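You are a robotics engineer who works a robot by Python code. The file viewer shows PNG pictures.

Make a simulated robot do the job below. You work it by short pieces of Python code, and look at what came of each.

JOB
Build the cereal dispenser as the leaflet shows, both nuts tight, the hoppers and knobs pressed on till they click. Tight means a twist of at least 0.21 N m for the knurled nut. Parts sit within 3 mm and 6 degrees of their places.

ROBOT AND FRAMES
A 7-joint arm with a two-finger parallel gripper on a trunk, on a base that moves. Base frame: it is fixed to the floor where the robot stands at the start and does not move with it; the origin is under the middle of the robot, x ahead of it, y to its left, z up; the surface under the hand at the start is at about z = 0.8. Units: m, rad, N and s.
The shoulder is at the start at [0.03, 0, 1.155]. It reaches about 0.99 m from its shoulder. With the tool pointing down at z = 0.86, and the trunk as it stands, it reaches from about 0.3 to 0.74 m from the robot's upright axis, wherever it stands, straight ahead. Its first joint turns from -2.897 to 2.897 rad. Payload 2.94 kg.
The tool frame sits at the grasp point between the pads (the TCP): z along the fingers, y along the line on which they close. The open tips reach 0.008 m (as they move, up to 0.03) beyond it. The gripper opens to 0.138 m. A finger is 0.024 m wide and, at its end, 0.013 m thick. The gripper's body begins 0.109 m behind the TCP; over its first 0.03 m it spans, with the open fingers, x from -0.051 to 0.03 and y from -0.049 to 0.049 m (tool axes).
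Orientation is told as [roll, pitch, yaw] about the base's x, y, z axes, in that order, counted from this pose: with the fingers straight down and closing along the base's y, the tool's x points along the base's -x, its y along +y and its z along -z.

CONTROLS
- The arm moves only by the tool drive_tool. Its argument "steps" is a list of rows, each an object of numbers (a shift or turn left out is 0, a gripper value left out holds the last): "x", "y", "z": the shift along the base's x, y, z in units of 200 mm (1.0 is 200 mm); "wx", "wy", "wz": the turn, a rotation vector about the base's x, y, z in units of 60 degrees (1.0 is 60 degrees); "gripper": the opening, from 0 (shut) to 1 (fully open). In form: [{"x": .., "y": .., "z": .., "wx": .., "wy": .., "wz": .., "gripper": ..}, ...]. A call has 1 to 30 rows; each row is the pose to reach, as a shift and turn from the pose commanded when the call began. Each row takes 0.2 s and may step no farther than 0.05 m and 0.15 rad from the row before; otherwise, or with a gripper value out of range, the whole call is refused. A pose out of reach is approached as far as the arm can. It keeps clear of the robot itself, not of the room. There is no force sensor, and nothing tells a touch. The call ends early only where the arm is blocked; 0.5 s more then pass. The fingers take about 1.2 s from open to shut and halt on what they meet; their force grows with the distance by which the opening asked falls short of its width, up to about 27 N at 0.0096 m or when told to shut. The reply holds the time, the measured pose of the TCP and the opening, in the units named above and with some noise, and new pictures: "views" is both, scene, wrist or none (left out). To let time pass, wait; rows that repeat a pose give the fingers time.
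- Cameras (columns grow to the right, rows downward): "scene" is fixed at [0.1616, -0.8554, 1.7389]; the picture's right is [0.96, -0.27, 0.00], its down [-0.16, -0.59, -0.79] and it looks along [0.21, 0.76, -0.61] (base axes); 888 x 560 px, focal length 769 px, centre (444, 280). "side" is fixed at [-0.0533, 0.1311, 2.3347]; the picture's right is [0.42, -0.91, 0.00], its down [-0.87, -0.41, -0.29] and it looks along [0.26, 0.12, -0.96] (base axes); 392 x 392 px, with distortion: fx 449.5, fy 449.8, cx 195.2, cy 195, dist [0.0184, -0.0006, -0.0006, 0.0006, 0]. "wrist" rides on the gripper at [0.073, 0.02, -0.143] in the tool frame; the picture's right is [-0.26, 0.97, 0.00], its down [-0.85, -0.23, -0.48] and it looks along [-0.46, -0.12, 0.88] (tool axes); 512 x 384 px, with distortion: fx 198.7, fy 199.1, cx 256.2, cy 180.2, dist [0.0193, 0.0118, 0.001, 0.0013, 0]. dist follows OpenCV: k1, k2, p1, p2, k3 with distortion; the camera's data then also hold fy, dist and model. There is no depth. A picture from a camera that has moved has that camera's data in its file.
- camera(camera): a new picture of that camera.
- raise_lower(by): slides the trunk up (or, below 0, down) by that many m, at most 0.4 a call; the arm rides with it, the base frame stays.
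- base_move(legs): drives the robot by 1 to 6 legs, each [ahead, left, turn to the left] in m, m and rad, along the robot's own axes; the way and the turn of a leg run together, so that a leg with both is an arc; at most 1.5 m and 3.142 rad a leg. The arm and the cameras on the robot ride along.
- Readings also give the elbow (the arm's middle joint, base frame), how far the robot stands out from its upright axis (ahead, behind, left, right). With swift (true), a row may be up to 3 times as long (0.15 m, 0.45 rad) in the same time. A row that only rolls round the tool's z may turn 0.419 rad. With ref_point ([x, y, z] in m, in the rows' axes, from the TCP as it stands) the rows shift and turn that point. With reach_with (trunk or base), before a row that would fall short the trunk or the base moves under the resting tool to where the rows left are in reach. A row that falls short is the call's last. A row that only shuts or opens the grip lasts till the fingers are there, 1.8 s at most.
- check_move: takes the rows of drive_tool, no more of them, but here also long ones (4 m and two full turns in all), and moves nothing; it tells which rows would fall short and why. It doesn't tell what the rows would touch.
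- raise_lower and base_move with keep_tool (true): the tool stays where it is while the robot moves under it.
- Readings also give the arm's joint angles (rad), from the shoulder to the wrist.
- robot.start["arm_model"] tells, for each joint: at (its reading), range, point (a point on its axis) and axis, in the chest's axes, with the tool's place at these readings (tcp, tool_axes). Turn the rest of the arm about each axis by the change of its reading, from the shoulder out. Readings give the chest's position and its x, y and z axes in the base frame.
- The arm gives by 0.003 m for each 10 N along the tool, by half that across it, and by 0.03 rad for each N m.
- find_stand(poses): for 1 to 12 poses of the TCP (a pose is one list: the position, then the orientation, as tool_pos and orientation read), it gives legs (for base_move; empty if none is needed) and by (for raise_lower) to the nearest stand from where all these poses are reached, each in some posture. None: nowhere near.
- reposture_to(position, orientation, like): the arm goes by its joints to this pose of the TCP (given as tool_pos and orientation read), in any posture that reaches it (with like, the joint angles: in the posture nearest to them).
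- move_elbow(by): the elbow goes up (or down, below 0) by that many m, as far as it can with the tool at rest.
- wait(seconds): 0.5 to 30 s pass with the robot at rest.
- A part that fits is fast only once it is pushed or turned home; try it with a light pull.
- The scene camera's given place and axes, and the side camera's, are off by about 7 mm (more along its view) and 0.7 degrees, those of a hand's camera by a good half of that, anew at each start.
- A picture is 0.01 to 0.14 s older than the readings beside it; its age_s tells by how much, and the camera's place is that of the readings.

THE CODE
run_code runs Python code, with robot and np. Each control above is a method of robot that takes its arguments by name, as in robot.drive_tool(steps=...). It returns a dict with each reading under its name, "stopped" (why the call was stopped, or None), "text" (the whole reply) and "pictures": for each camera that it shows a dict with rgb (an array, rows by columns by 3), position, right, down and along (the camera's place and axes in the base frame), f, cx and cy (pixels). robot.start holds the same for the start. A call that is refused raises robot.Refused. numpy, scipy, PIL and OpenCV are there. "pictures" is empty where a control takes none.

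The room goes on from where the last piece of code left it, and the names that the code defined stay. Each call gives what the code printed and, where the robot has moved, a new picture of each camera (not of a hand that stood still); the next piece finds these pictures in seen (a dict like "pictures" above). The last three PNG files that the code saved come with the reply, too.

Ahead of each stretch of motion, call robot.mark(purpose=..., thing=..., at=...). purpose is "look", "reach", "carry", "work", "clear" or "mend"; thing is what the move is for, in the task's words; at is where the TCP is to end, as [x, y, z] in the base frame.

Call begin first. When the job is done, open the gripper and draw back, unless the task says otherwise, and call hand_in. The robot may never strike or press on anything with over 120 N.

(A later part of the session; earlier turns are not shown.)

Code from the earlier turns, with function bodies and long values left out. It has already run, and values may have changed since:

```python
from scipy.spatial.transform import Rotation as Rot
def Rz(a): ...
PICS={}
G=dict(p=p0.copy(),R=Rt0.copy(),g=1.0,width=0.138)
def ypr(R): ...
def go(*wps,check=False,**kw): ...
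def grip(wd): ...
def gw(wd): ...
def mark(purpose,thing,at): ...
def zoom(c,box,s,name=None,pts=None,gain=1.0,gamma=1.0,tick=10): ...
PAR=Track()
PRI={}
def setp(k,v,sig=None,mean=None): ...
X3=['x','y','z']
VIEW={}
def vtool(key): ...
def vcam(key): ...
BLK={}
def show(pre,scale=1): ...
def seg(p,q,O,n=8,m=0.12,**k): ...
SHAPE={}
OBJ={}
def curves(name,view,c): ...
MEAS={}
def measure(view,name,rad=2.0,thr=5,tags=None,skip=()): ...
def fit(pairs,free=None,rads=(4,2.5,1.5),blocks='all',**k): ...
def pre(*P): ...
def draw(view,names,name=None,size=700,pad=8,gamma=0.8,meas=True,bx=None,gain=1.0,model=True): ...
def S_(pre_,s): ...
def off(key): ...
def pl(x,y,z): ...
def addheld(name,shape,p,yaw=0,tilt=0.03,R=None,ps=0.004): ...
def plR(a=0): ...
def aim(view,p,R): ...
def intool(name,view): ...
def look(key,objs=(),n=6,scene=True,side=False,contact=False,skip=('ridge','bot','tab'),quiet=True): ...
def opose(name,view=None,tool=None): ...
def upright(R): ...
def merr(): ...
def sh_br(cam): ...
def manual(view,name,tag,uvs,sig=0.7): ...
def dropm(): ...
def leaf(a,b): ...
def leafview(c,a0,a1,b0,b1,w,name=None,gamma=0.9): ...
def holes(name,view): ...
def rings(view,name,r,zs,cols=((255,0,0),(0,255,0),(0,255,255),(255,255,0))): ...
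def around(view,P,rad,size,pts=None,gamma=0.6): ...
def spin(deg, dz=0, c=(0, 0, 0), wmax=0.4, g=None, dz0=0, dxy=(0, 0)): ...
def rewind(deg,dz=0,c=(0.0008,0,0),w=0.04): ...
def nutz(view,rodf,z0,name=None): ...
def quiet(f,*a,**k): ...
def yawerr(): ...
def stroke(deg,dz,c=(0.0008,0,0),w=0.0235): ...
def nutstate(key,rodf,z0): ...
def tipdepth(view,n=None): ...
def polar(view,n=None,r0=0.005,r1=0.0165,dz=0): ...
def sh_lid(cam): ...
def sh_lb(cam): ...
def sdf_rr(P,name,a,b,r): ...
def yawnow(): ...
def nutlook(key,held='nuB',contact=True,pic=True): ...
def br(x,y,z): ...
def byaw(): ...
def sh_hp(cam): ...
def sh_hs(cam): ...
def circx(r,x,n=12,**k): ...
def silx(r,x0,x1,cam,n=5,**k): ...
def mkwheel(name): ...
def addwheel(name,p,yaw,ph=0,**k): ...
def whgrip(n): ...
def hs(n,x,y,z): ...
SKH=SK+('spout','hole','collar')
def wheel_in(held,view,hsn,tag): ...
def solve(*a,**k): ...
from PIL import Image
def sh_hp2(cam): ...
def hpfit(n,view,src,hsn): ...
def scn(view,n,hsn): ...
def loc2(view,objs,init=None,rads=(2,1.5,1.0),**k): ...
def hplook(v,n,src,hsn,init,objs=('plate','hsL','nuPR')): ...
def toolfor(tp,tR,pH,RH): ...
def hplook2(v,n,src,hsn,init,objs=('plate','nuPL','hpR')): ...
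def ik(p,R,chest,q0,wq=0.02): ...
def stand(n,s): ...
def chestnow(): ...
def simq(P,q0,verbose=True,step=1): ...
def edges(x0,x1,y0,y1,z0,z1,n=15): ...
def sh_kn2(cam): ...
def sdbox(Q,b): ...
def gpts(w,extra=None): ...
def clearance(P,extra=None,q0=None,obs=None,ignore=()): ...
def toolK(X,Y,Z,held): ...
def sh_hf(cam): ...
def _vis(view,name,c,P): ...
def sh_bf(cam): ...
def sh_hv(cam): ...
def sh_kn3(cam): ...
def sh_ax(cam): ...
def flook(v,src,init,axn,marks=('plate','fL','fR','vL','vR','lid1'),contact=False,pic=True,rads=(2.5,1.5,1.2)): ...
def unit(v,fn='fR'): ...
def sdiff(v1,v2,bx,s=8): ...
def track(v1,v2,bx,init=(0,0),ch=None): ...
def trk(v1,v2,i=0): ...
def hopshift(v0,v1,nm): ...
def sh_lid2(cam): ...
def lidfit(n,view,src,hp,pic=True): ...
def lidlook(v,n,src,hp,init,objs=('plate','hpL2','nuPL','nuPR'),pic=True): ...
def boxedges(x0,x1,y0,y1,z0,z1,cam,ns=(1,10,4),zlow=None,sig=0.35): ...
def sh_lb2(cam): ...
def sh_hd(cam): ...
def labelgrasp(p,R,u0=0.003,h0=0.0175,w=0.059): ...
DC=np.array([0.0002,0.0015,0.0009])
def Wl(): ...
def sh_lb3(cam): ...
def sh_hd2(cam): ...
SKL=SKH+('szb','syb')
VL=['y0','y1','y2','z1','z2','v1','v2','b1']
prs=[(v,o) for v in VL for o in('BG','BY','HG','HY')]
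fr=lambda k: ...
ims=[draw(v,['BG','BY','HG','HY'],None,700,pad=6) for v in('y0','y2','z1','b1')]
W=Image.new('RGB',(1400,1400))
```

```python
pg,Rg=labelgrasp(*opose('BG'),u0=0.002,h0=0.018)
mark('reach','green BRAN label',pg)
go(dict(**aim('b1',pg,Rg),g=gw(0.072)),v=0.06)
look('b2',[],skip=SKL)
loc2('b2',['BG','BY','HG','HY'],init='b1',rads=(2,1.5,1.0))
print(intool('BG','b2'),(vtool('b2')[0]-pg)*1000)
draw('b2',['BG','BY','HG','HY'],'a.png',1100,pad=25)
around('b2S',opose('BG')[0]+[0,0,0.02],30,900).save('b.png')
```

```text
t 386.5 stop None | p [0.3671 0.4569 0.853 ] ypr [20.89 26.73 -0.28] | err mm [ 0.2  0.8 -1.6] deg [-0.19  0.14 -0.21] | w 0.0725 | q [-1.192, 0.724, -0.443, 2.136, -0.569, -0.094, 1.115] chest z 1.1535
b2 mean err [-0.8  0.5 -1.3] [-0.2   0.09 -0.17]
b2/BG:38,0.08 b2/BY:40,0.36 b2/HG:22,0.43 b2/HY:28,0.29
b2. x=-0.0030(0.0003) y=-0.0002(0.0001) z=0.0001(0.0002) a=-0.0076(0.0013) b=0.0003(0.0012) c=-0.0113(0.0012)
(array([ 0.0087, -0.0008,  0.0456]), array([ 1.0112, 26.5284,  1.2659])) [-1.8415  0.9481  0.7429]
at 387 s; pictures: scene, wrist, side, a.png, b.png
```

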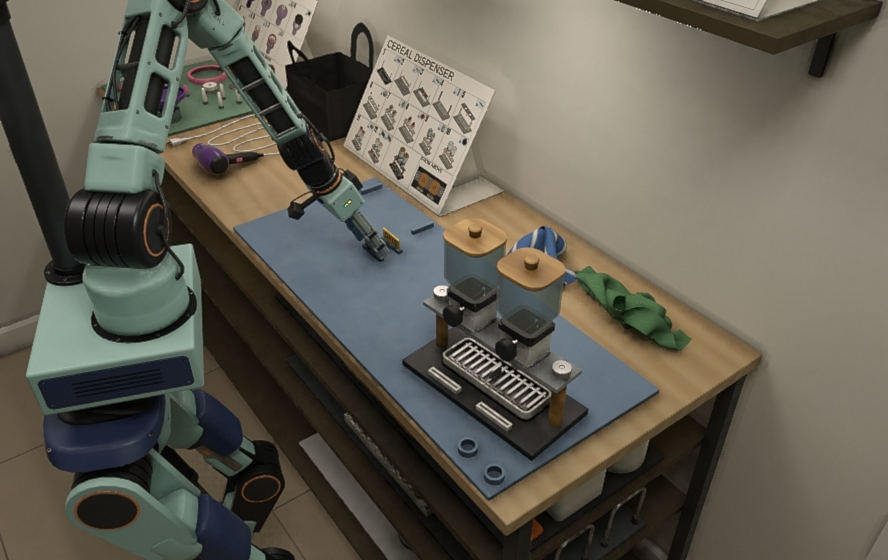

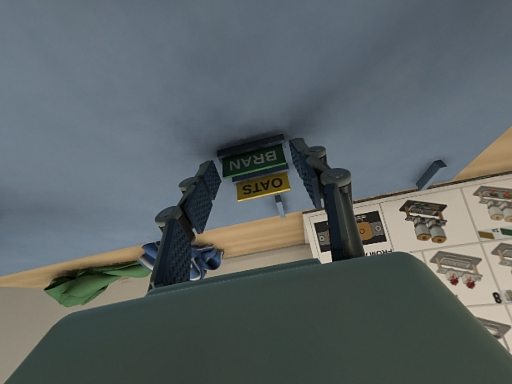

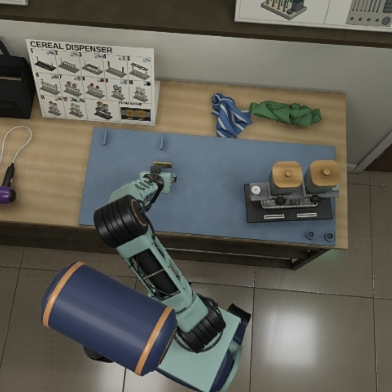

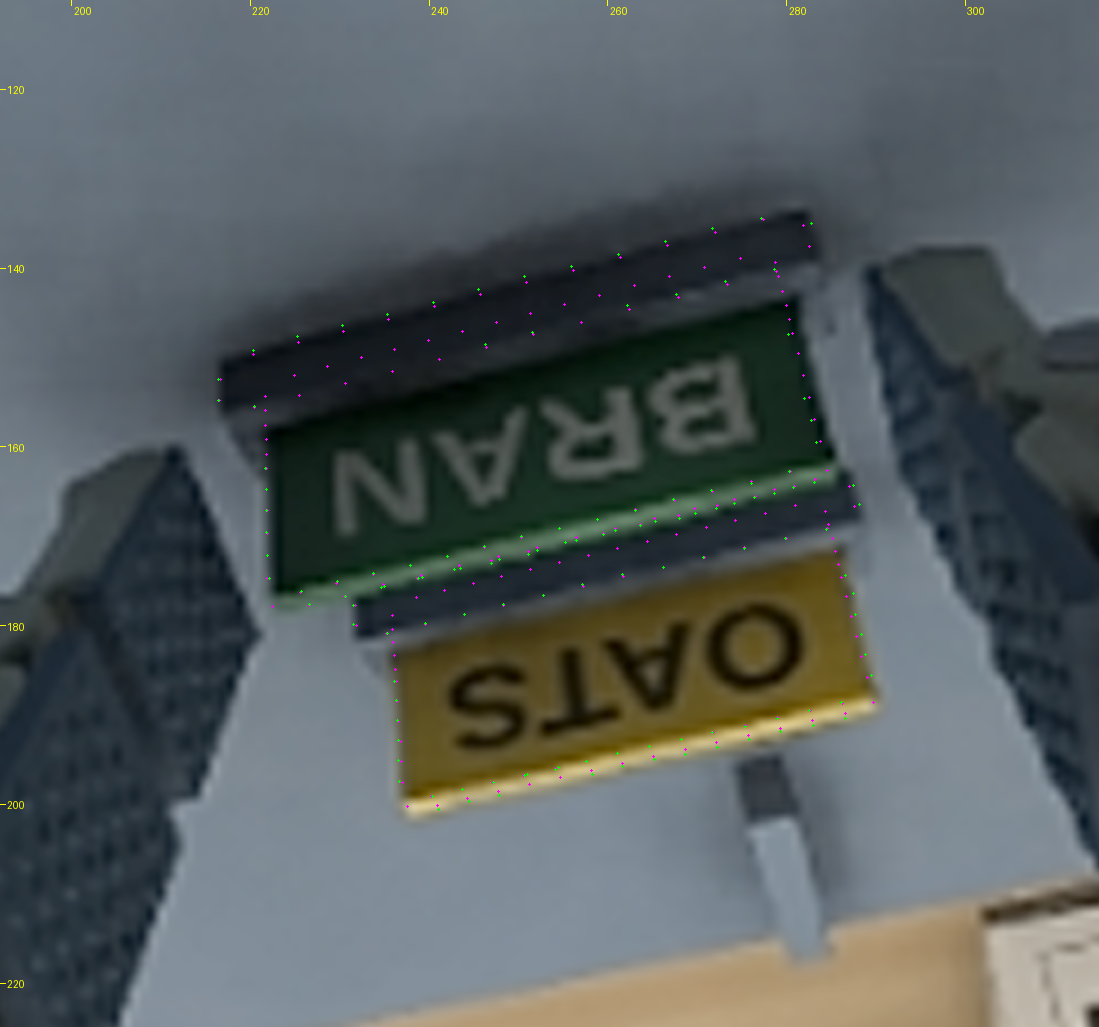

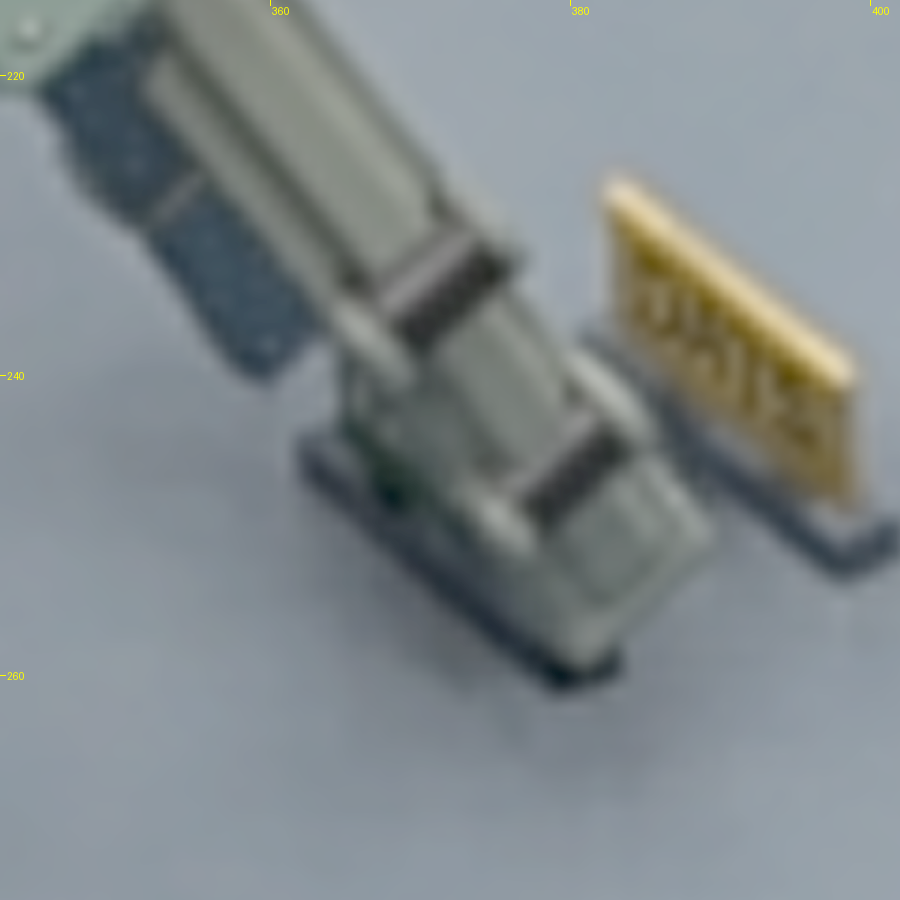

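```python
for a in X3:dict.__setitem__(PAR,'b2.'+a,PAR['b1.'+a])
for a in 'abc':dict.__setitem__(PAR,'b2.'+a,0)
for o in('BG','BY','HG','HY'):BLK.pop('e:b2:'+o,None)
for rad in(2,1.5,1.2,1.0):
    measure('b2','BG',rad,tags=('cy','sz'));measure('b2','BY',rad);measure('b2','HG',rad,thr=3);measure('b2','HY',rad,tags=('cy','sz'))
    solve(pre('b2.'),['e:b2:'+o for o in('BG','BY','HG','HY')],it=4,hub=1.5)
show('b2.');print([(o,np.median(np.abs(BLK['e:b2:'+o]()*MEAS['e:b2:'+o][3])).round(2)) for o in('BG','BY','HG','HY')])
print(intool('BG','b2'),(vtool('b2')[0]-pg)*1000)
for k,(p,R) in PICS['b2']['est'].items():print(k,p.round(4),ypr(R))
print([PRI['b2.'+a] for a in 'xyzabc'])
draw('b2',['BG','BY','HG','HY'],'a.png',1100,pad=8)
```

```text
b2. x=-0.0006(0.0002) y=-0.0006(0.0001) z=-0.0016(0.0002) a=-0.0002(0.0013) b=0.0001(0.0013) c=0.0000(0.0013)
[('BG', np.float64(0.06)), ('BY', np.float64(0.17)), ('HG', np.float64(0.1)), ('HY', np.float64(0.08))]
(array([ 0.01  , -0.    ,  0.0431]), array([ 0.2869, 26.7032,  0.5468])) [ 0.5548  0.5139 -0.9201]
cam [0.3671 0.4569 0.853 ] [20.8864 26.7264 -0.2761]
read [0.3656 0.4566 0.8537] [20.913  26.7571 -0.3438]
fk [0.3656 0.4563 0.8534] [21.0069 26.8353 -0.2947]
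cmd [0.3669 0.4561 0.8546] [21.0309 26.9255 -0.1289]
mean [0.3661 0.4566 0.8533] [20.9354 26.773  -0.3048]
[(0, 0.002), (0, 0.002), (0, 0.002), (0.0, 0.0015), (0.0, 0.0015), (0.0, 0.0015)]
at 387 s; pictures: a.png
```

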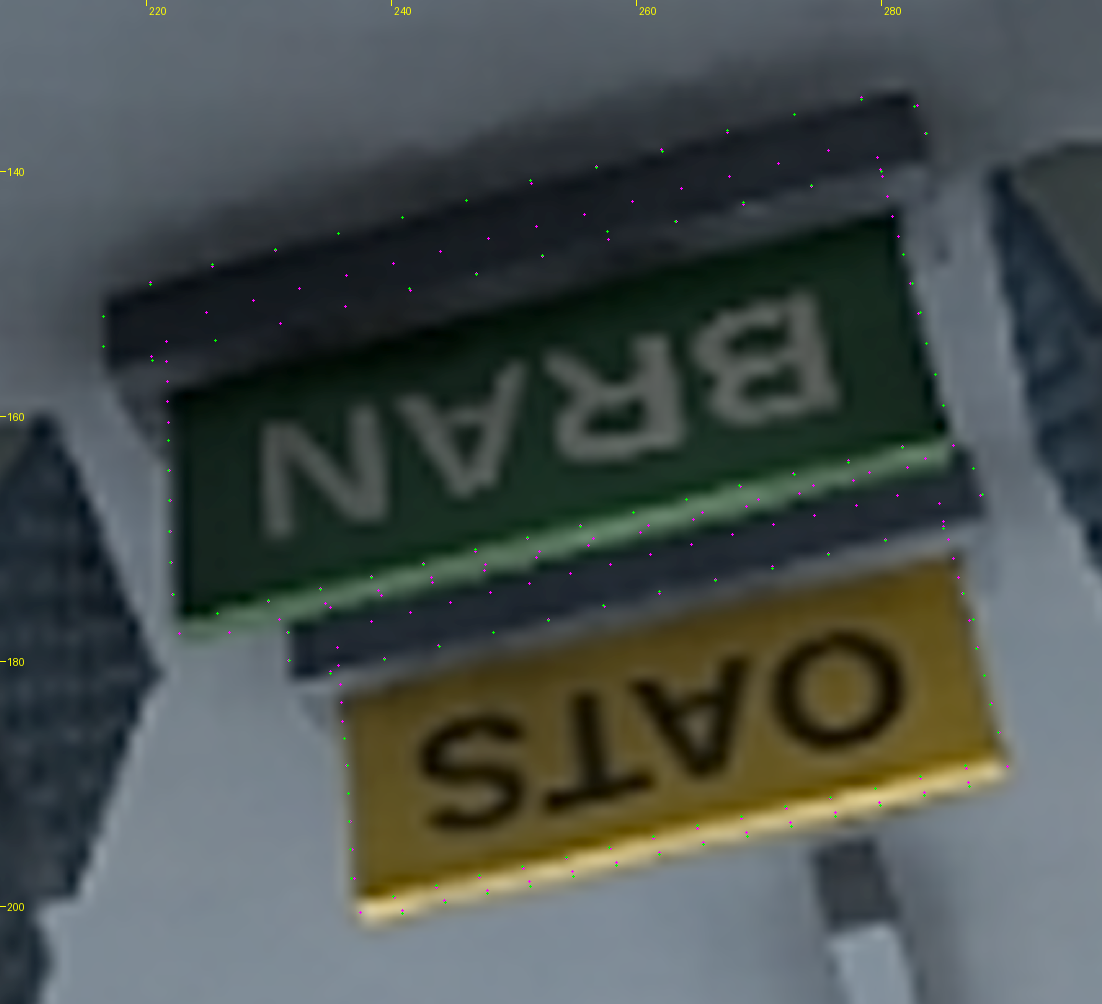

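```python
grip(0.053)
look('b3',[],skip=SKL,contact=True)
def locL(v,init,spec,rads=(1.5,1.2,1.0),free=None):
    for a in X3:dict.__setitem__(PAR,v+'.'+a,PAR[init+'.'+a]);PRI[v+'.'+a]=(0,0.002)
    for rad in rads:
        for o,k in spec.items():measure(v,o,rad,**k)
        solve(free or pre(v+'.'),[b for b in['e:%s:%s'%(v,o) for o in spec] if b in BLK],it=4,hub=1.5)
    show(v+'.');print([(o,len(MEAS['e:%s:%s'%(v,o)][0]),float(np.median(np.abs(BLK['e:%s:%s'%(v,o)]()*MEAS['e:%s:%s'%(v,o)][3])).round(2))) for o in spec if 'e:%s:%s'%(v,o) in BLK])
locL('b3','b2',dict(BY={},HG=dict(thr=3),HY=dict(tags=('cy','sz'))))
print(intool('BG','b3'))
draw('b3',['BG','BY','HG','HY'],'a.png',1100,pad=15)
```

```text
t 387.3 stop None | p [0.3676 0.4566 0.8532] ypr [20.88 26.74 -0.26] | err mm [ 0.7  0.5 -1.4] deg [-0.18  0.13 -0.21] | w 0.0601 | q [-1.189, 0.724, -0.442, 2.136, -0.569, -0.094, 1.114] chest z 1.1535
b3 mean err [-0.2 -0.3 -1.1] [-0.2   0.09 -0.2 ]
b3. x=-0.0003(0.0003) y=-0.0002(0.0001) z=-0.0006(0.0003) a=-0.0001(0.0014) b=0.0003(0.0015) c=-0.0001(0.0014)
[('BY', 40, 0.17), ('HG', 23, 0.1), ('HY', 14, 0.12)]
(array([0.0106, 0.0003, 0.0434]), array([ 0.3211, 26.6872,  0.5472]))
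at 387 s; pictures: scene, wrist, side, a.png
```

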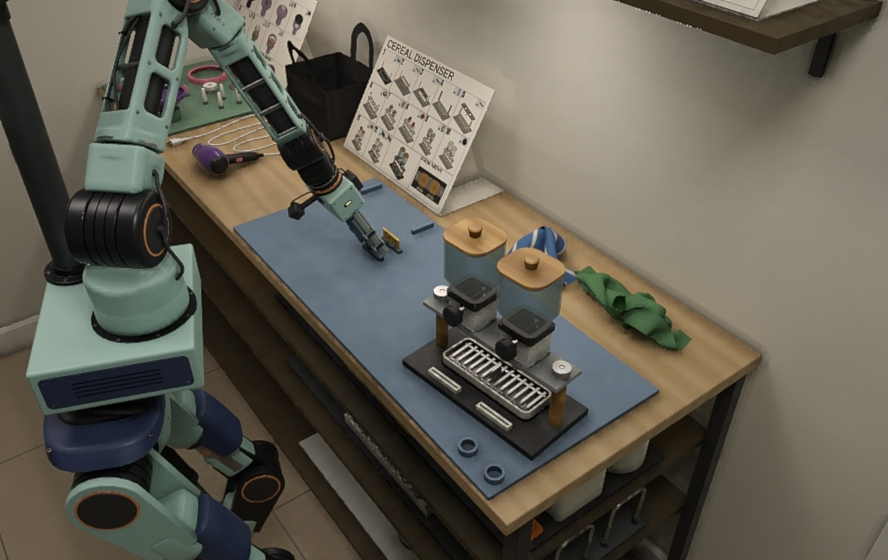

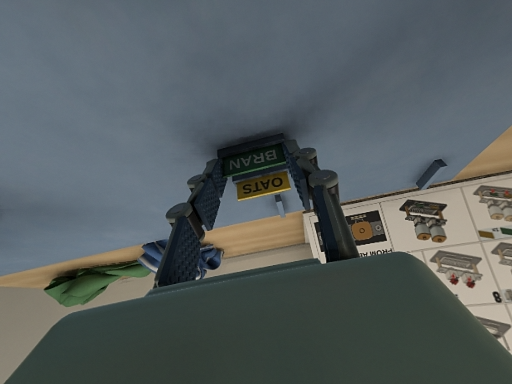

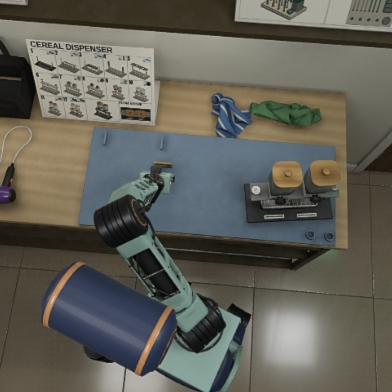

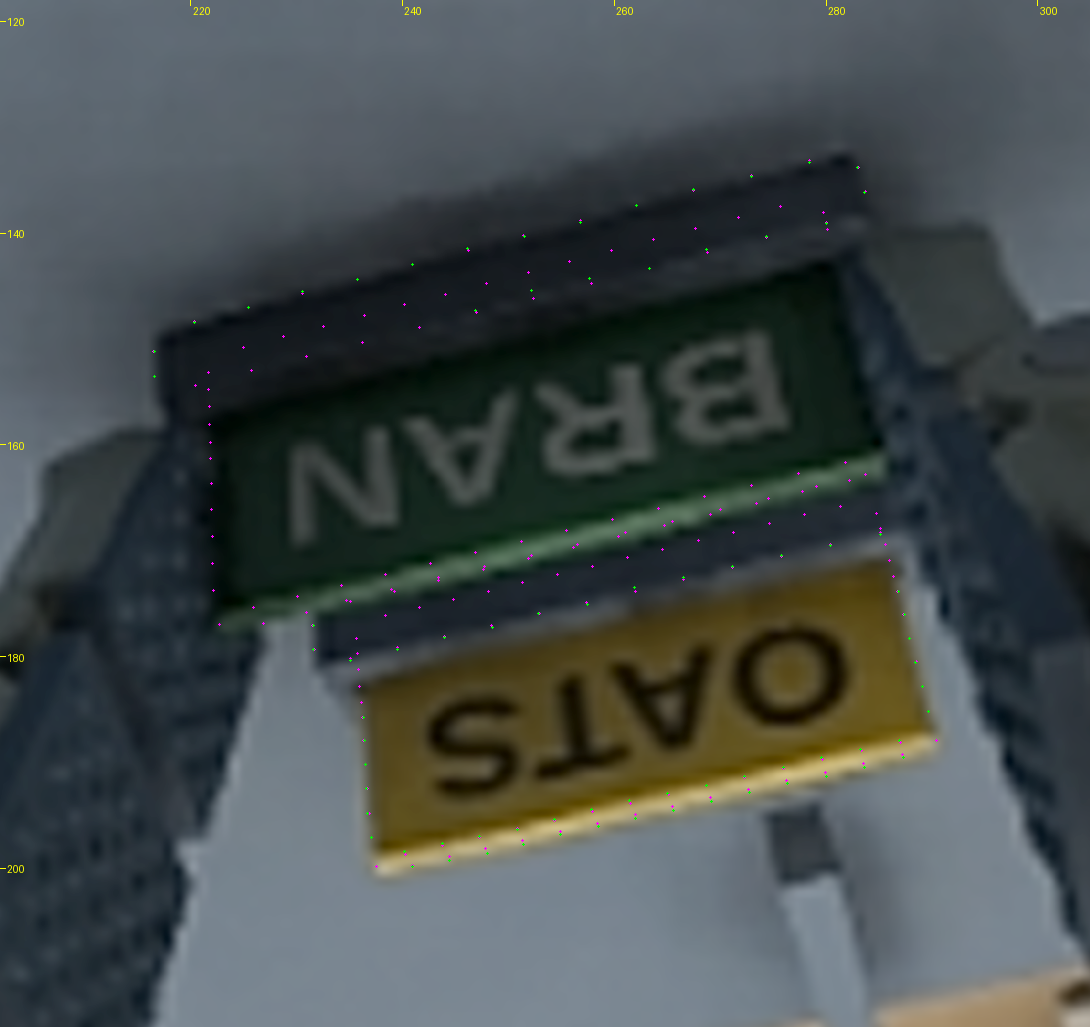

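```python
tp,tR=vtool('b3');p,R=opose('BG')
addheld('hG','label3',tR.T@(p-tp),0,tilt=0.02,R=tR.T@R,ps=0.001)
pH,RH=opose('hG');print(pH,RH.round(3))
LBP=edges(-0.0015,0.0015,-0.03,0.03,0,0.031,8)@RH.T+pH
def lab(x,y,z,yaw=None,dt=0):
    R=(plR() if yaw is None else Rz(yaw))@Rot.from_euler('y',dt,degrees=True).as_matrix()
    p,R=toolfor(pl(x,y,z),R,pH,RH);return dict(p=p+DC,R=R)
SX,SY=PAR['PL.sx'],PAR['PL.sy']
p0=G['p'].copy()
def Wc(sy):
    return [dict(p=p0+[0,0,0.014],v=0.04,b=0.005),dict(p=p0+[0,0,0.04],v=0.15,b=0.02),dict(**lab(-0.035,0.27,0.045,yaw=24,dt=12),b=0.07),dict(**lab(-0.078,0.13,0.045,dt=3),b=0.05),dict(**lab(-0.072,sy*SY+0.015,0.038),b=0.02),dict(**lab(SX,sy*SY,0.0145),v=0.08)]
P=go(*Wc(-1),v=0.22,w=0.6,check=True);clearance(P,LBP);q=simq(P,G['q'],step=2)
```

```text
[0.0106 0.0003 0.0434] [[-0.893  0.001 -0.449]
 [ 0.005  1.    -0.007]
 [ 0.449 -0.009 -0.893]]
19 rows: every row is in reach
{'hpR': (0.039, 18), 'hpL': (0.047, 10), 'hsR': (0.035, 18), 'hsL': (0.042, 11), 'axR': (0.046, 17), 'axL': (0.045, 11), 'br': (0.024, 9), 'nuR': (0.031, 18), 'nuL': (0.031, 9), 'tray': (0.013, 18), 'plate': (0.015, 18), 'table': (0.008, 0), 'knR': (0.027, 18), 'knL': (0.027, 11), 'lidR': (0.068, 18), 'lidL': (0.062, 11)}
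0 tcp [0.101 0.442 0.04 ] q [-1.18  0.7  -0.43  2.14 -0.58 -0.08  1.11] e 0.000 d 0.401 elb [-0.19  0.49  0.59]
2 tcp [0.099 0.44  0.068] q [-1.13  0.61 -0.38  2.15 -0.61 -0.    1.09] e 0.000 d 0.398 elb [-0.21  0.47  0.61]
4 tcp [0.053 0.382 0.079] q [-0.86  0.47 -0.23  2.29 -0.69  0.02  0.98] e 0.000 d 0.355 elb [-0.22  0.4   0.64]
6 tcp [0.001 0.316 0.086] q [-0.36  0.36  0.11  2.4  -0.71  0.09  0.74] e 0.000 d 0.320 elb [-0.24  0.32  0.66]
8 tcp [-0.043  0.244  0.09 ] q [ 0.19  0.32  0.41  2.48 -0.7   0.09  0.43] e 0.000 d 0.294 elb [-0.28  0.26  0.66]
10 tcp [-0.073  0.164  0.09 ] q [ 0.77  0.39  0.67  2.51 -0.84  0.03  0.19] e 0.000 d 0.287 elb [-0.33  0.19  0.65]
12 tcp [-0.084  0.081  0.088] q [ 1.2   0.6   0.91  2.38 -0.9   0.15 -0.07] e 0.000 d 0.329 elb [-0.4   0.12  0.62]
14 tcp [-0.082 -0.002  0.084] q [ 1.36  0.82  1.    2.16 -0.88  0.34 -0.29] e 0.000 d 0.395 elb [-0.45  0.07  0.56]
16 tcp [-0.076 -0.043  0.075] q [ 1.37  0.92  1.01  2.03 -0.88  0.41 -0.38] e 0.000 d 0.432 elb [-0.46  0.05  0.53]
18 tcp [-0.065 -0.055  0.059] q [ 1.32  0.97  0.97  1.97 -0.9   0.41 -0.38] e 0.000 d 0.448 elb [-0.45  0.03  0.52]
at 387 s; pictures: scene, wrist, side
```

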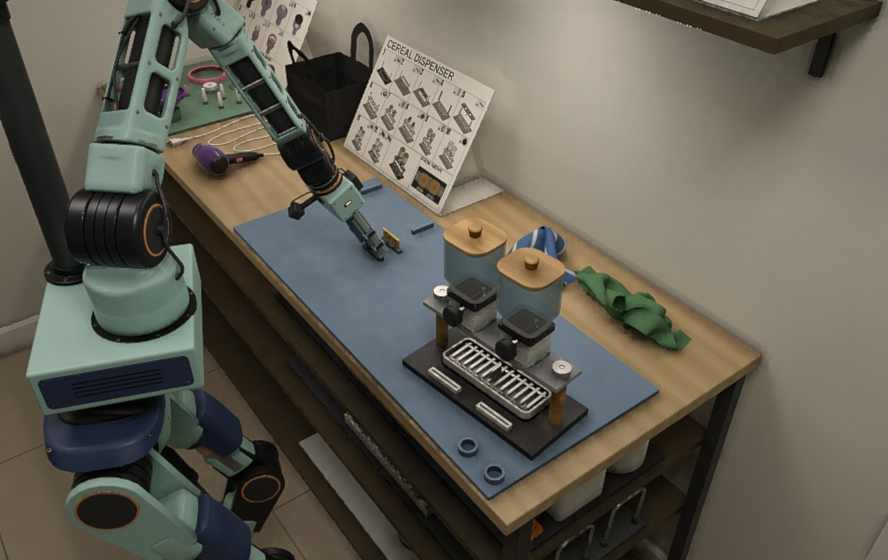

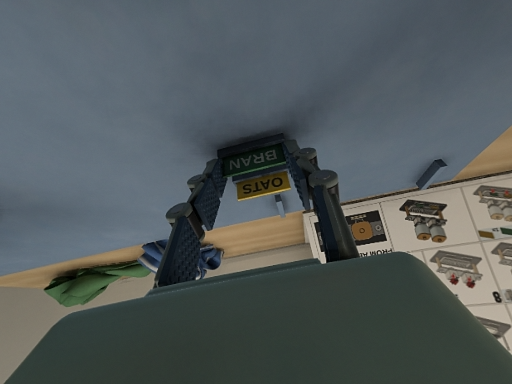

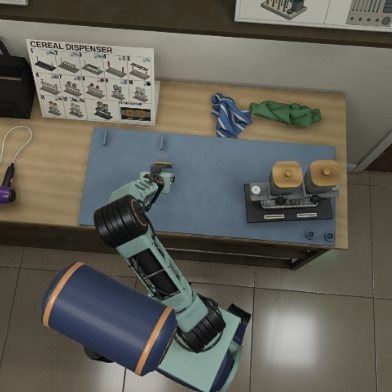

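```python
mark('carry','green BRAN label',lab(SX,-SY,0)['p'])
go(*Wc(-1),v=0.18,w=0.6)
look('b4',[],skip=SKH)
draw('b4',['hG','plate'],'a.png',1100,bx=(190,100,320,210))
around('b4S',pl(SX,-SY,0.015),35,900).save('b.png')
```

```text
t 391.9 stop None | p [ 0.4587 -0.0595  0.8798] ypr [28.2  26.44 -0.61] | err mm [ 1.5 -0.  -1.3] deg [-0.25  0.15 -0.16] | w 0.0601 | q [1.332, 0.993, 0.991, 1.976, -0.96, 0.429, -0.337] chest z 1.1533
b4 mean err [-0.2 -1.  -1.3] [-0.2   0.11 -0.06]
at 392 s; pictures: scene, wrist, side, a.png, b.png
```

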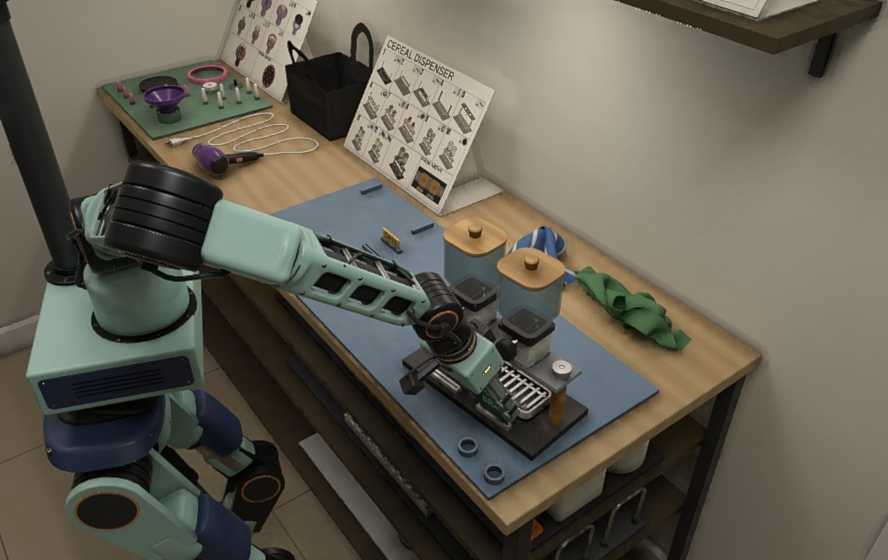

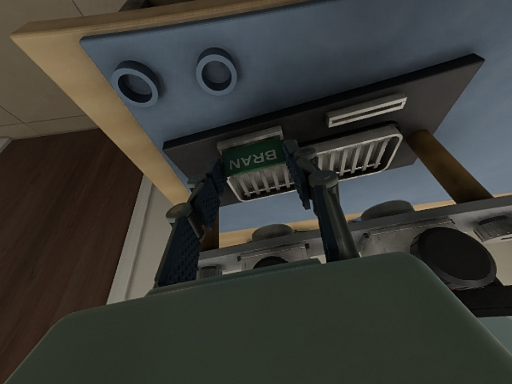

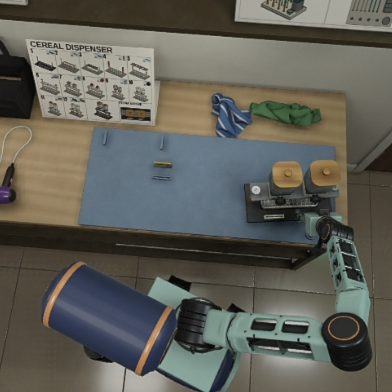

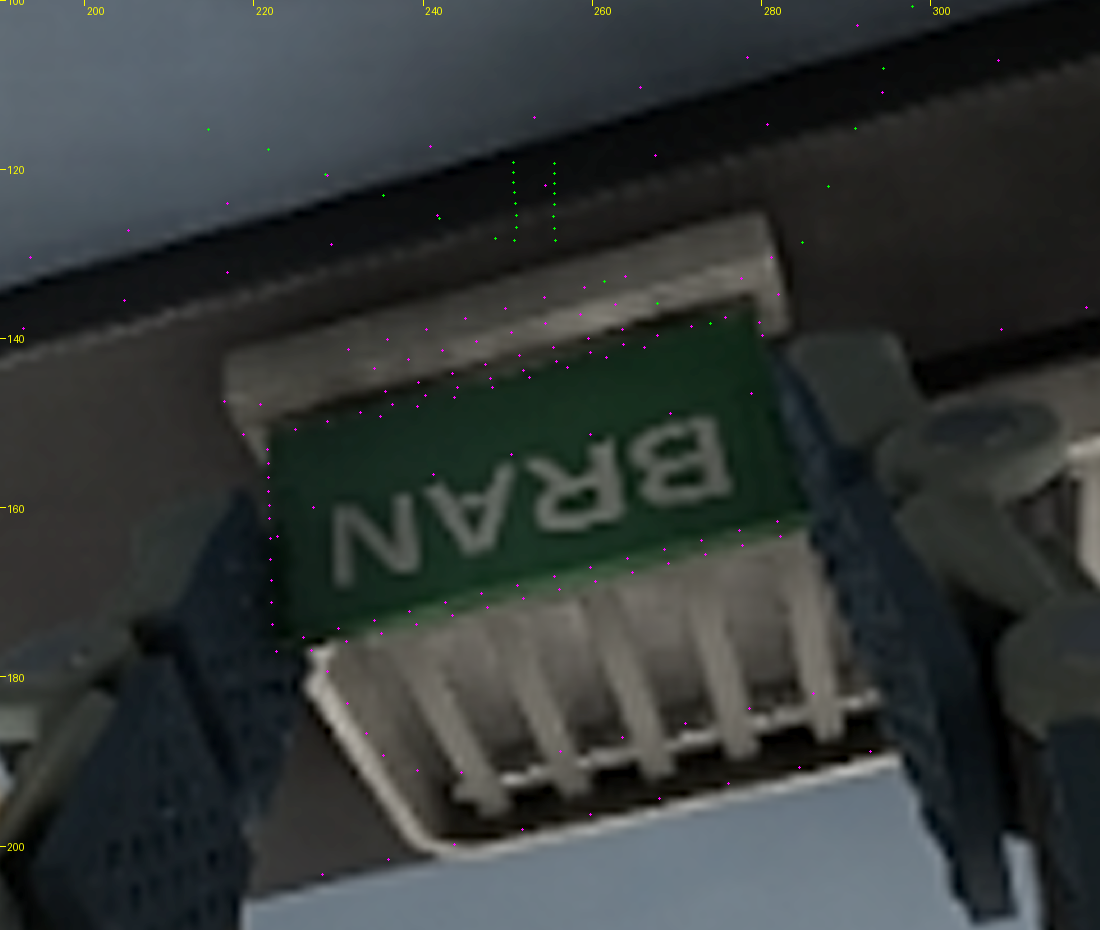

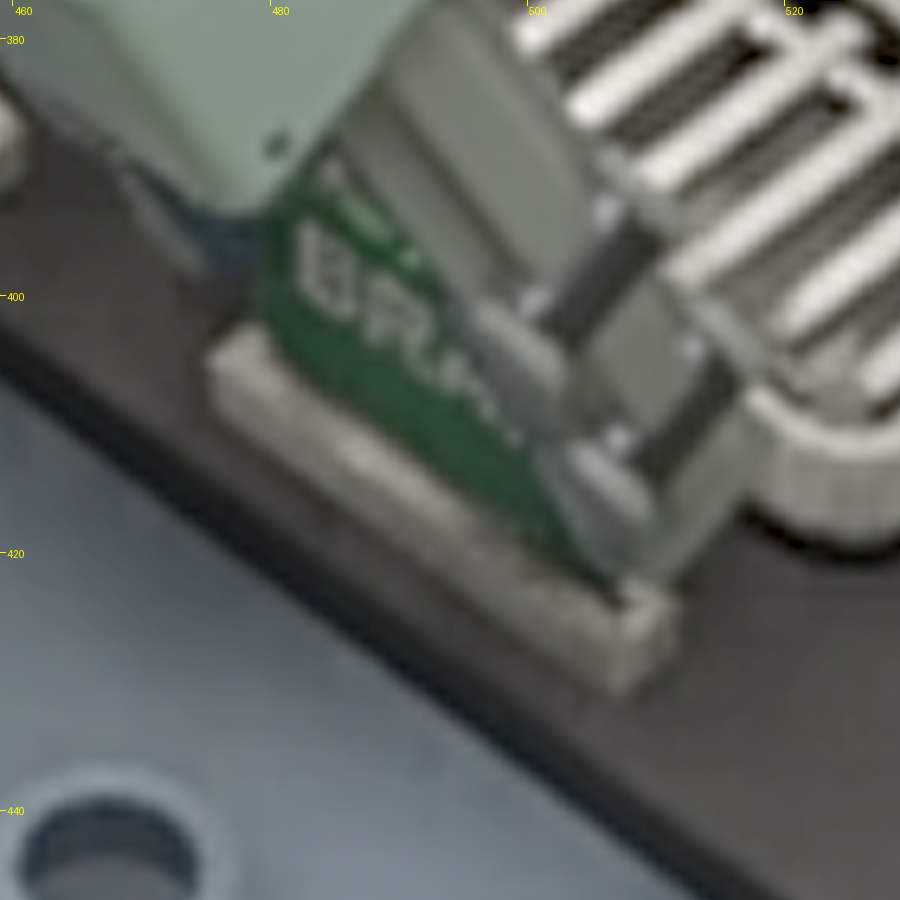

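```python
print([k for k in BLK if any(t in k for t in('b1','b2','b3','b4'))])
for k in list(BLK):
    f=k.split(':')
    if any(x in('b1','b2','b3','b4','b1S','b2S','b3S','b4S','b1D','b2D','b3D','b4D') for x in f) and f[-1] not in('BG','BY','HG','HY'):BLK.pop(k);MEAS.pop(k,None)
print(sorted(VIEW))
c=vcam('b4');zoom(c,(150,40,500,230),4.5,'a.png',gamma=0.6)
```

```text
['e:b1:plate', 'e:b1:sl2', 'e:b1:trayP', 'e:b1:kn1', 'e:b1:kn2', 'e:b2:plate', 'e:b2:sl2', 'e:b2:trayP', 'e:b2:kn1', 'e:b2:kn2', 'e:b4:plate', 'e:b4:trayP', 'e:b4:mat', 'e:b4:kn1', 'e:b4:kn2', 'e:b4:slB', 'e:b4S:slB', 'e:b4S:plate', 'e:b2:hq1', 'e:b2:ka', 'e:b2:kb', 'e:b1:ka', 'e:b1:kb', 'e:y1:lb2', 'e:y2:lb2', 'e:v1:lb2', 'e:v2:lb2', 'e:y0:lb2', 'e:y0S:lb2', 'e:b1:BG', 'e:b1:BY', 'e:b1:HG', 'e:b1:HY', 'e:b2:BG', 'e:b2:BY', 'e:b2:HG', 'e:b2:HY', 'e:b3:BY', 'e:b3:HG', 'e:b3:HY']
['a1', 'a1S', 'a2', 'a2S', 'a3', 'a3S', 'a4', 'a4S', 'a5', 'a5S', 'a6', 'a6S', 'b1', 'b1S', 'b2', 'b2S', 'b3', 'b3S', 'b4', 'b4S', 'b5', 'b5S', 'b6', 'b6S', 'd0', 'g1', 'g1S', 'g2', 'g2S', 'g3', 'g3S', 'g4', 'g4S', 'g5', 'g5S', 'h1', 'h1S', 'h2', 'h2S', 'h3', 'h3S', 'h4', 'h4S', 'h5', 'h5S', 'i1', 'i1S', 'i2', 'i2S', 'i3', 'i3S', 'i4', 'i4S', 'i5', 'i5S', 'j1', 'j10', 'j10D', 'j10S', 'j1S', 'j2', 'j2S', 'j3', 'j3S', 'j4', 'j4S', 'j5', 'j5S', 'j6', 'j6S', 'j7', 'j7S', 'j8', 'j8S', 'j9', 'j9S', 'k0', 'k0S', 'k1', 'k10', 'k10S', 'k11', 'k11S', 'k12', 'k12S', 'k13', 'k13S', 'k1S', 'k2', 'k2S', 'k3', 'k3S', 'k4', 'k4D', 'k4S', 'k5', 'k5S', 'k6', 'k6S', 'k7', 'k7S', 'k8', 'k8S', 'k9', 'k9S', 'l1', 'l1S', 'm1', 'm10', 'm10S', 'm11', 'm11S', 'm12', 'm12S', 'm1S', 'm2', 'm2S', 'm3', 'm3S', 'm4', 'm4S', 'm5', 'm5S', 'm6', 'm6S', 'm7', 'm7S', 'm8', 'm8S', 'm9', 'm9S', 'n1', 'n10', 'n10S', 'n11', 'n11S', 'n12', 'n12S', 'n13', 'n13S', 'n14', 'n14S',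 'n15', 'n15S', 'n16', 'n16S', 'n17', 'n17S', 'n18', 'n18S', 'n1S', 'n2', 'n2S', 'n3', 'n3S', 'n4', 'n4S', 'n5', 'n5S', 'n6', 'n6S', 'n7', 'n7S', 'n8', 'n8S', 'n9', 'n9S', 'p1', 'p1S', 'p2', 'p2S', 'p3', 'p3S', 'p4', 'p4S', 'p5', 'p5S', 'p6', 'p6S', 'q1', 'q1S', 'q2', 'q2S', 'q3', 'q3S', 'q4', 'q4S', 'q5', 'q5S', 'r1', 'r1S', 'r2', 'r2S', 'r3', 'r3S', 'r4', 'r4D', 'r4S', 'r5', 'r5S', 'r6', 'r6S', 's0', 's00', 't1', 't1S', 't2', 't2S', 't3', 't3S', 't4', 't4D', 't4S', 't5', 't5S', 't6', 't6S', 'u1', 'u10', 'u10S', 'u11', 'u11S', 'u1S', 'u2', 'u2S', 'u3', 'u3S', 'u4', 'u4D', 'u4S', 'u5', 'u5S', 'u6', 'u6S', 'u7', 'u7S', 'u8', 'u8S', 'u9', 'u9S', 'v1', 'v1S', 'v2', 'v2S', 'v3', 'v3S', 'v4', 'v4S', 'v5', 'v5S', 'v6', 'v6S', 'v7', 'v7S', 'v8', 'v8S', 'v9', 'v9S', 'w0', 'w1', 'y0', 'y0S', 'y1', 'y1S', 'y2', 'y2S', 'y3', 'y3S', 'y4', 'y4S', 'y5', 'y5S', 'y6', 'y6S', 'y7', 'y7S', 'z1', 'z1S', 'z2', 'z2S', 'z3', 'z3S', 'z4', 'z4S', 'z5', 'z5S']
at 392 s; pictures: a.png
```

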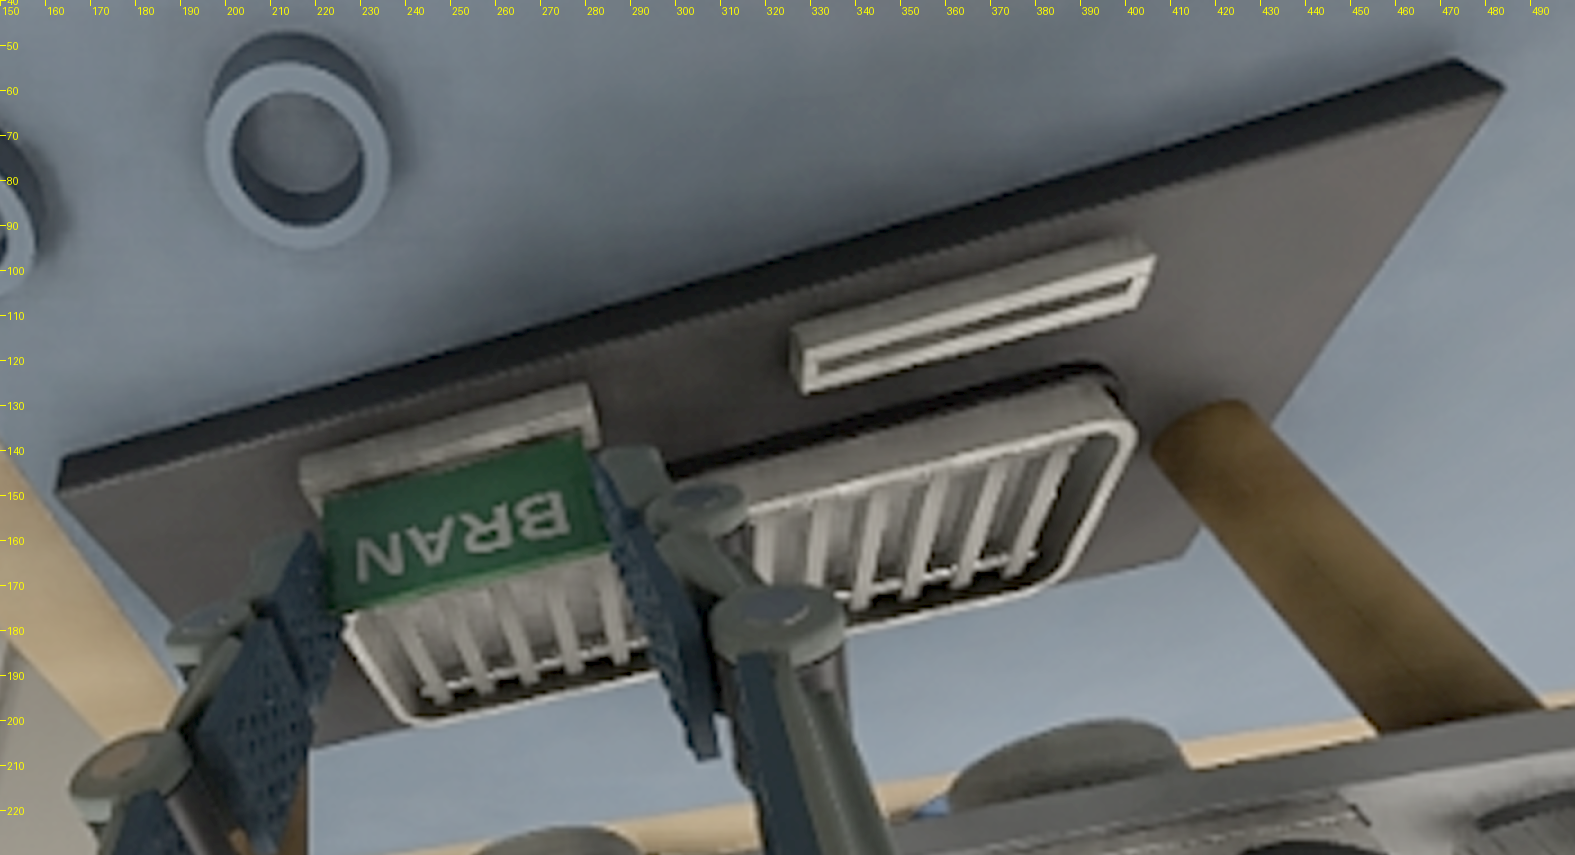

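```python
setp('PL.ia',0.0019,0.0005);setp('PL.ib',0.0303,0.001);setp('PL.sz0',0.0,0.0003)
def sh_plF(cam):
    a,b,h,sx,sy,sa,sb,sh,ia,ib=S_('PL','a b h sx sy sa sb sh ia ib');L=[];z=h+sh
    L.append(seg([-a,-b,0],[-a,b,0],[0,0,-1],30,0.03,tag='pb',pol=-1,sig=0.35))
    L.append(seg([-a,-b,h],[-a,b,h],[0,0,1],30,0.03,tag='pt',pol=-1,sig=0.35))
    for s in(1,-1):
        L.append(seg([-a,s*b,h],[-0.01,s*b,h],[0,s,0],8,0.08,tag='ps',pol=-1,sig=0.3))
        y0,y1=s*sy-sb,s*sy+sb;n='L' if s>0 else 'R'
        L.append(seg([sx-sa,y0,h],[sx-sa,y1,h],[0,0,-1],14,0.06,tag='fb'+n,pol=1,sig=0.3))
        L.append(seg([sx-sa,y0,z],[sx-sa,y1,z],[0,0,1],14,0.06,tag='ft'+n,pol=-1,sig=0.45))
        L.append(seg([sx-ia,y0,z],[sx-ia,y1,z],[1,0,0],14,0.12,tag='if'+n,pol=1,sig=0.35))
        L.append(seg([sx+ia,y0,z],[sx+ia,y1,z],[1,0,0],14,0.12,tag='ib'+n,pol=-1,sig=0.35))
        L.append(seg([sx+sa,y0,z],[sx+sa,y1,z],[1,0,0],14,0.06,tag='bt'+n,pol=1,sig=0.3))
        for e in(1,-1):
            y=s*sy+e*sb;seen=e*(cam[1]-y)>0
            if seen:
                L.append(seg([sx-sa,y,h],[sx+sa,y,h],[0,e,0],3,0.25,tag='en'+n,pol=1,sig=0.4))
                L.append(seg([sx+sa,y,h],[sx+sa,y,z],[0,e,0],3,0.25,tag='ev'+n,pol=1,sig=0.4))
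            else:
                L.append(seg([sx-sa,y,z],[sx+sa,y,z],[0,e,0],3,0.25,tag='en'+n,pol=1,sig=0.25))
                L.append(seg([sx-sa,y,h],[sx-sa,y,z],[0,e,0],3,0.25,tag='ev'+n,pol=1,sig=0.25))
            L.append(seg([sx-ia,s*sy+e*ib,z],[sx+ia,s*sy+e*ib,z],[0,e,0],1,0.5,tag='ie'+n,pol=-1,sig=0.3))
    return L
SHAPE['plF']=sh_plF;OBJ['plF']=dict(OBJ['plate']);OBJ['plF'].update(shape='plF',alias='plate',nofinger=True)
OBJ['hG']['nofinger']=True
ALLF=[t+n for t in('fb','ft','if','ib','bt','en','ev','ie') for n in 'LR']+['pb','pt','ps']
TR_=[t for t in ALLF if t not in('ifR','ibR','btR','ieR')]
v='b4';VIEW[v]['skip']=('bot',)
for a in X3:PRI[v+'.'+a]=(0,0.003)
for rad in(4,2.5):
    measure(v,'plF',rad,tags=('pb','ps','fbL','fbR','btL'));solve(pre(v+'.'),['e:b4:plF'],it=4,hub=3)
for rad in(1.5,1.0,1.0):
    measure(v,'plF',rad,tags=TR_,thr=3);solve(pre(v+'.'),['e:b4:plF'],it=4,hub=1.5)
show(v+'.')
def resid(v,o):
    C,_,_=curves(o,v,vcam(v));tg=np.concatenate([[cu['tag']]*len(cu['P']) for cu in C]);idx,_,_,SG=MEAS['e:%s:%s'%(v,o)];r=BLK['e:%s:%s'%(v,o)]()*SG
    print(v,o,' '.join('%s:%d,%.2f±%.2f'%(t,(tg[idx]==t).sum(),np.median(r[tg[idx]==t]),r[tg[idx]==t].std()) for t in dict.fromkeys(tg[idx])))
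resid(v,'plF')
draw(v,['plF'],'a.png',1600,bx=(150,40,500,180),gamma=0.6)
```

```text
b4. x=-0.0015(0.0001) y=-0.0013(0.0001) z=-0.0013(0.0001) a=-0.0010(0.0009) b=0.0010(0.0013) c=-0.0004(0.0007)
b4 plF pb:30,0.09±0.12 pt:30,0.09±0.22 ps:16,-0.04±0.06 fbL:14,0.53±0.13 ftL:14,0.20±0.07 ifL:14,0.24±0.07 ibL:14,0.12±0.08 btL:14,0.12±0.10 enL:6,0.25±0.27 evL:4,0.29±0.20 ieL:2,-0.35±0.05 fbR:14,0.41±0.10 ftR:12,0.70±0.21 enR:6,0.01±0.08 evR:6,-0.03±0.07
at 392 s; pictures: a.png
```

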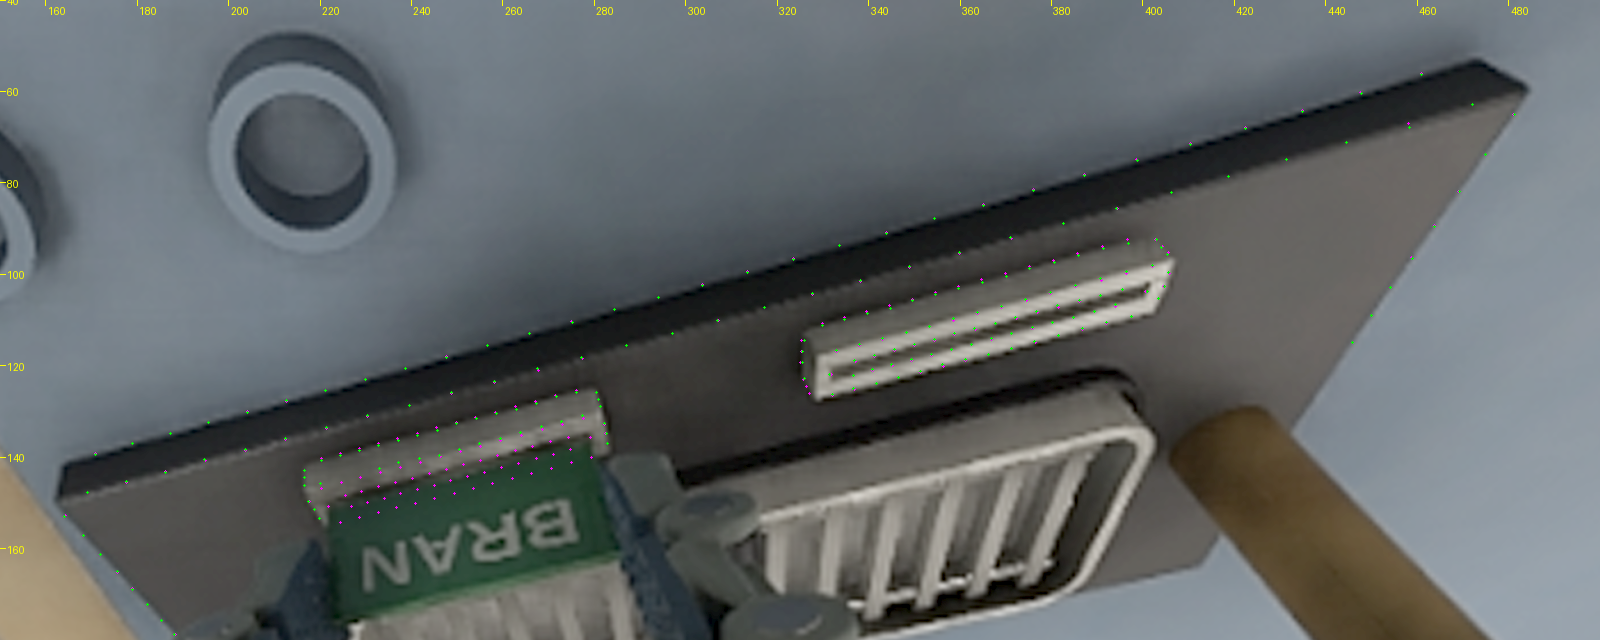

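```python
cand=[]
for k in BLK:
    if k.startswith('e:') and k.endswith(':plate'):
        v=k.split(':')[1]
        if v not in VIEW or k not in MEAS:continue
        c=vcam(v);C,_,_=curves('plate',v,c);tg=np.concatenate([[cu['tag']]*len(cu['P']) for cu in C]);idx=MEAS[k][0]
        n=(tg[idx]=='slot').sum();ni=(tg[idx]=='slotin').sum()
        cp=plR().T@(c['position']-pl(0,0,0))
        if n>20:cand.append((v,int(n),int(ni),cp.round(3)))
for x in cand:print(x)
print({k:PRI[k] for k in PRI if k.startswith('PL.')})
```

```text
('g4', 40, 36, array([-0.062,  0.021,  0.213]))
('g5', 40, 36, array([-0.063,  0.021,  0.192]))
('a1', 25, 21, array([-0.15 ,  0.006,  0.28 ]))
('d0', 40, 36, array([-0.42 ,  0.355,  1.506]))
('t4', 26, 23, array([0.061, 0.072, 0.198]))
('t6', 27, 24, array([0.063, 0.071, 0.186]))
('s0', 39, 36, array([-0.698, -0.603,  0.909]))
('a2', 22, 18, array([-0.147,  0.007,  0.232]))
('a4', 27, 21, array([-0.017,  0.198,  0.374]))
('a4S', 40, 36, array([-0.698, -0.603,  0.909]))
('a6', 21, 18, array([-0.019,  0.196,  0.247]))
('r4', 40, 36, array([-0.063,  0.021,  0.301]))
('r4S', 40, 36, array([-0.698, -0.603,  0.909]))
('r5', 40, 36, array([-0.061,  0.019,  0.282]))
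('r6', 40, 36, array([-0.062,  0.02 ,  0.269]))
('n1', 36, 35, array([-0.182,  0.056,  0.207]))
('n2', 34, 33, array([-0.182,  0.058,  0.17 ]))
('m4', 23, 19, array([0.028, 0.055, 0.307]))
('m5', 22, 19, array([0.028, 0.057, 0.294]))
('m11', 35, 36, array([-0.025,  0.197,  0.289]))
('h4', 40, 36, array([-0.063, -0.035,  0.347]))
('h5', 40, 36, array([-0.064, -0.034,  0.312]))
('i4', 40, 36, array([-0.063,  0.076,  0.346]))
('i5', 40, 36, array([-0.065,  0.076,  0.312]))
('p4', 28, 20, array([-0.02 , -0.128,  0.352]))
('p6', 24, 17, array([-0.02 , -0.125,  0.3  ]))
('q4', 30, 18, array([0.024, 0.127, 0.353]))
('u4', 33, 32, array([0.031, 0.015, 0.424]))
('u5', 33, 29, array([0.028, 0.019, 0.411]))
('u6', 30, 24, array([0.03 , 0.017, 0.414]))
('u7', 33, 29, array([0.031, 0.015, 0.413]))
('u8', 32, 28, array([0.031, 0.014, 0.408]))
('u9', 32, 29, array([0.03 , 0.016, 0.402]))
('u10', 32, 28, array([0.03 , 0.015, 0.406]))
('u11', 31, 28, array([0.03 , 0.015, 0.402]))
('v4', 31, 31, array([0.029, 0.127, 0.416]))
('v5', 31, 28, array([0.027, 0.129, 0.412]))
('v6', 33, 32, array([0.026, 0.128, 0.401]))
('v7', 31, 30, array([0.028, 0.129, 0.405]))
('v8', 32, 32, array([0.027, 0.128, 0.401]))
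('v9', 40, 35, array([0.026, 0.129, 0.476]))
('k0', 40, 36, array([0.021, 0.119, 0.475]))
('j4', 33, 35, array([-0.223,  0.036,  0.207]))
('y4', 40, 36, array([-0.061, -0.091,  0.458]))
('y5', 40, 36, array([-0.06 , -0.089,  0.455]))
('y6', 40, 36, array([-0.061, -0.09 ,  0.445]))
('y7', 40, 36, array([-0.061, -0.09 ,  0.444]))
('z4', 40, 36, array([-0.067,  0.039,  0.459]))
('z5', 40, 36, array([-0.066,  0.038,  0.447]))
{'PL.a': (0.069, 0.003), 'PL.b': (0.148, 0.003), 'PL.h': (0.012, 0.003), 'PL.rx': (0.007, 0.003), 'PL.ry': (0.13, 0.003), 'PL.rh': (0.1192, 0), 'PL.rr': (0.004, 0.001), 'PL.sx': (-0.055, 0.003), 'PL.sy': (0.0565, 0.003), 'PL.sa': (0.006, 0.003), 'PL.sb': (0.036, 0.003), 'PL.sh': (0.01, 0.003), 'PL.st': (0.004, 0.001), 'PL.gx': (0.007, 0.003), 'PL.ga': (0.037, 0.003), 'PL.gb': (0.1, 0.003), 'PL.gr': (0.015, 0.003), 'PL.gh': (0.002, 0.001), 'PL.tl': (0.018, 0.003), 'PL.tr': (0.004, 0.0005), 'PL.ia': (0.0019, 0.0005), 'PL.ib': (0.0303, 0.001), 'PL.sz0': (0.0, 0.0003)}
at 392 s; pictures: none, as the robot has not moved
```

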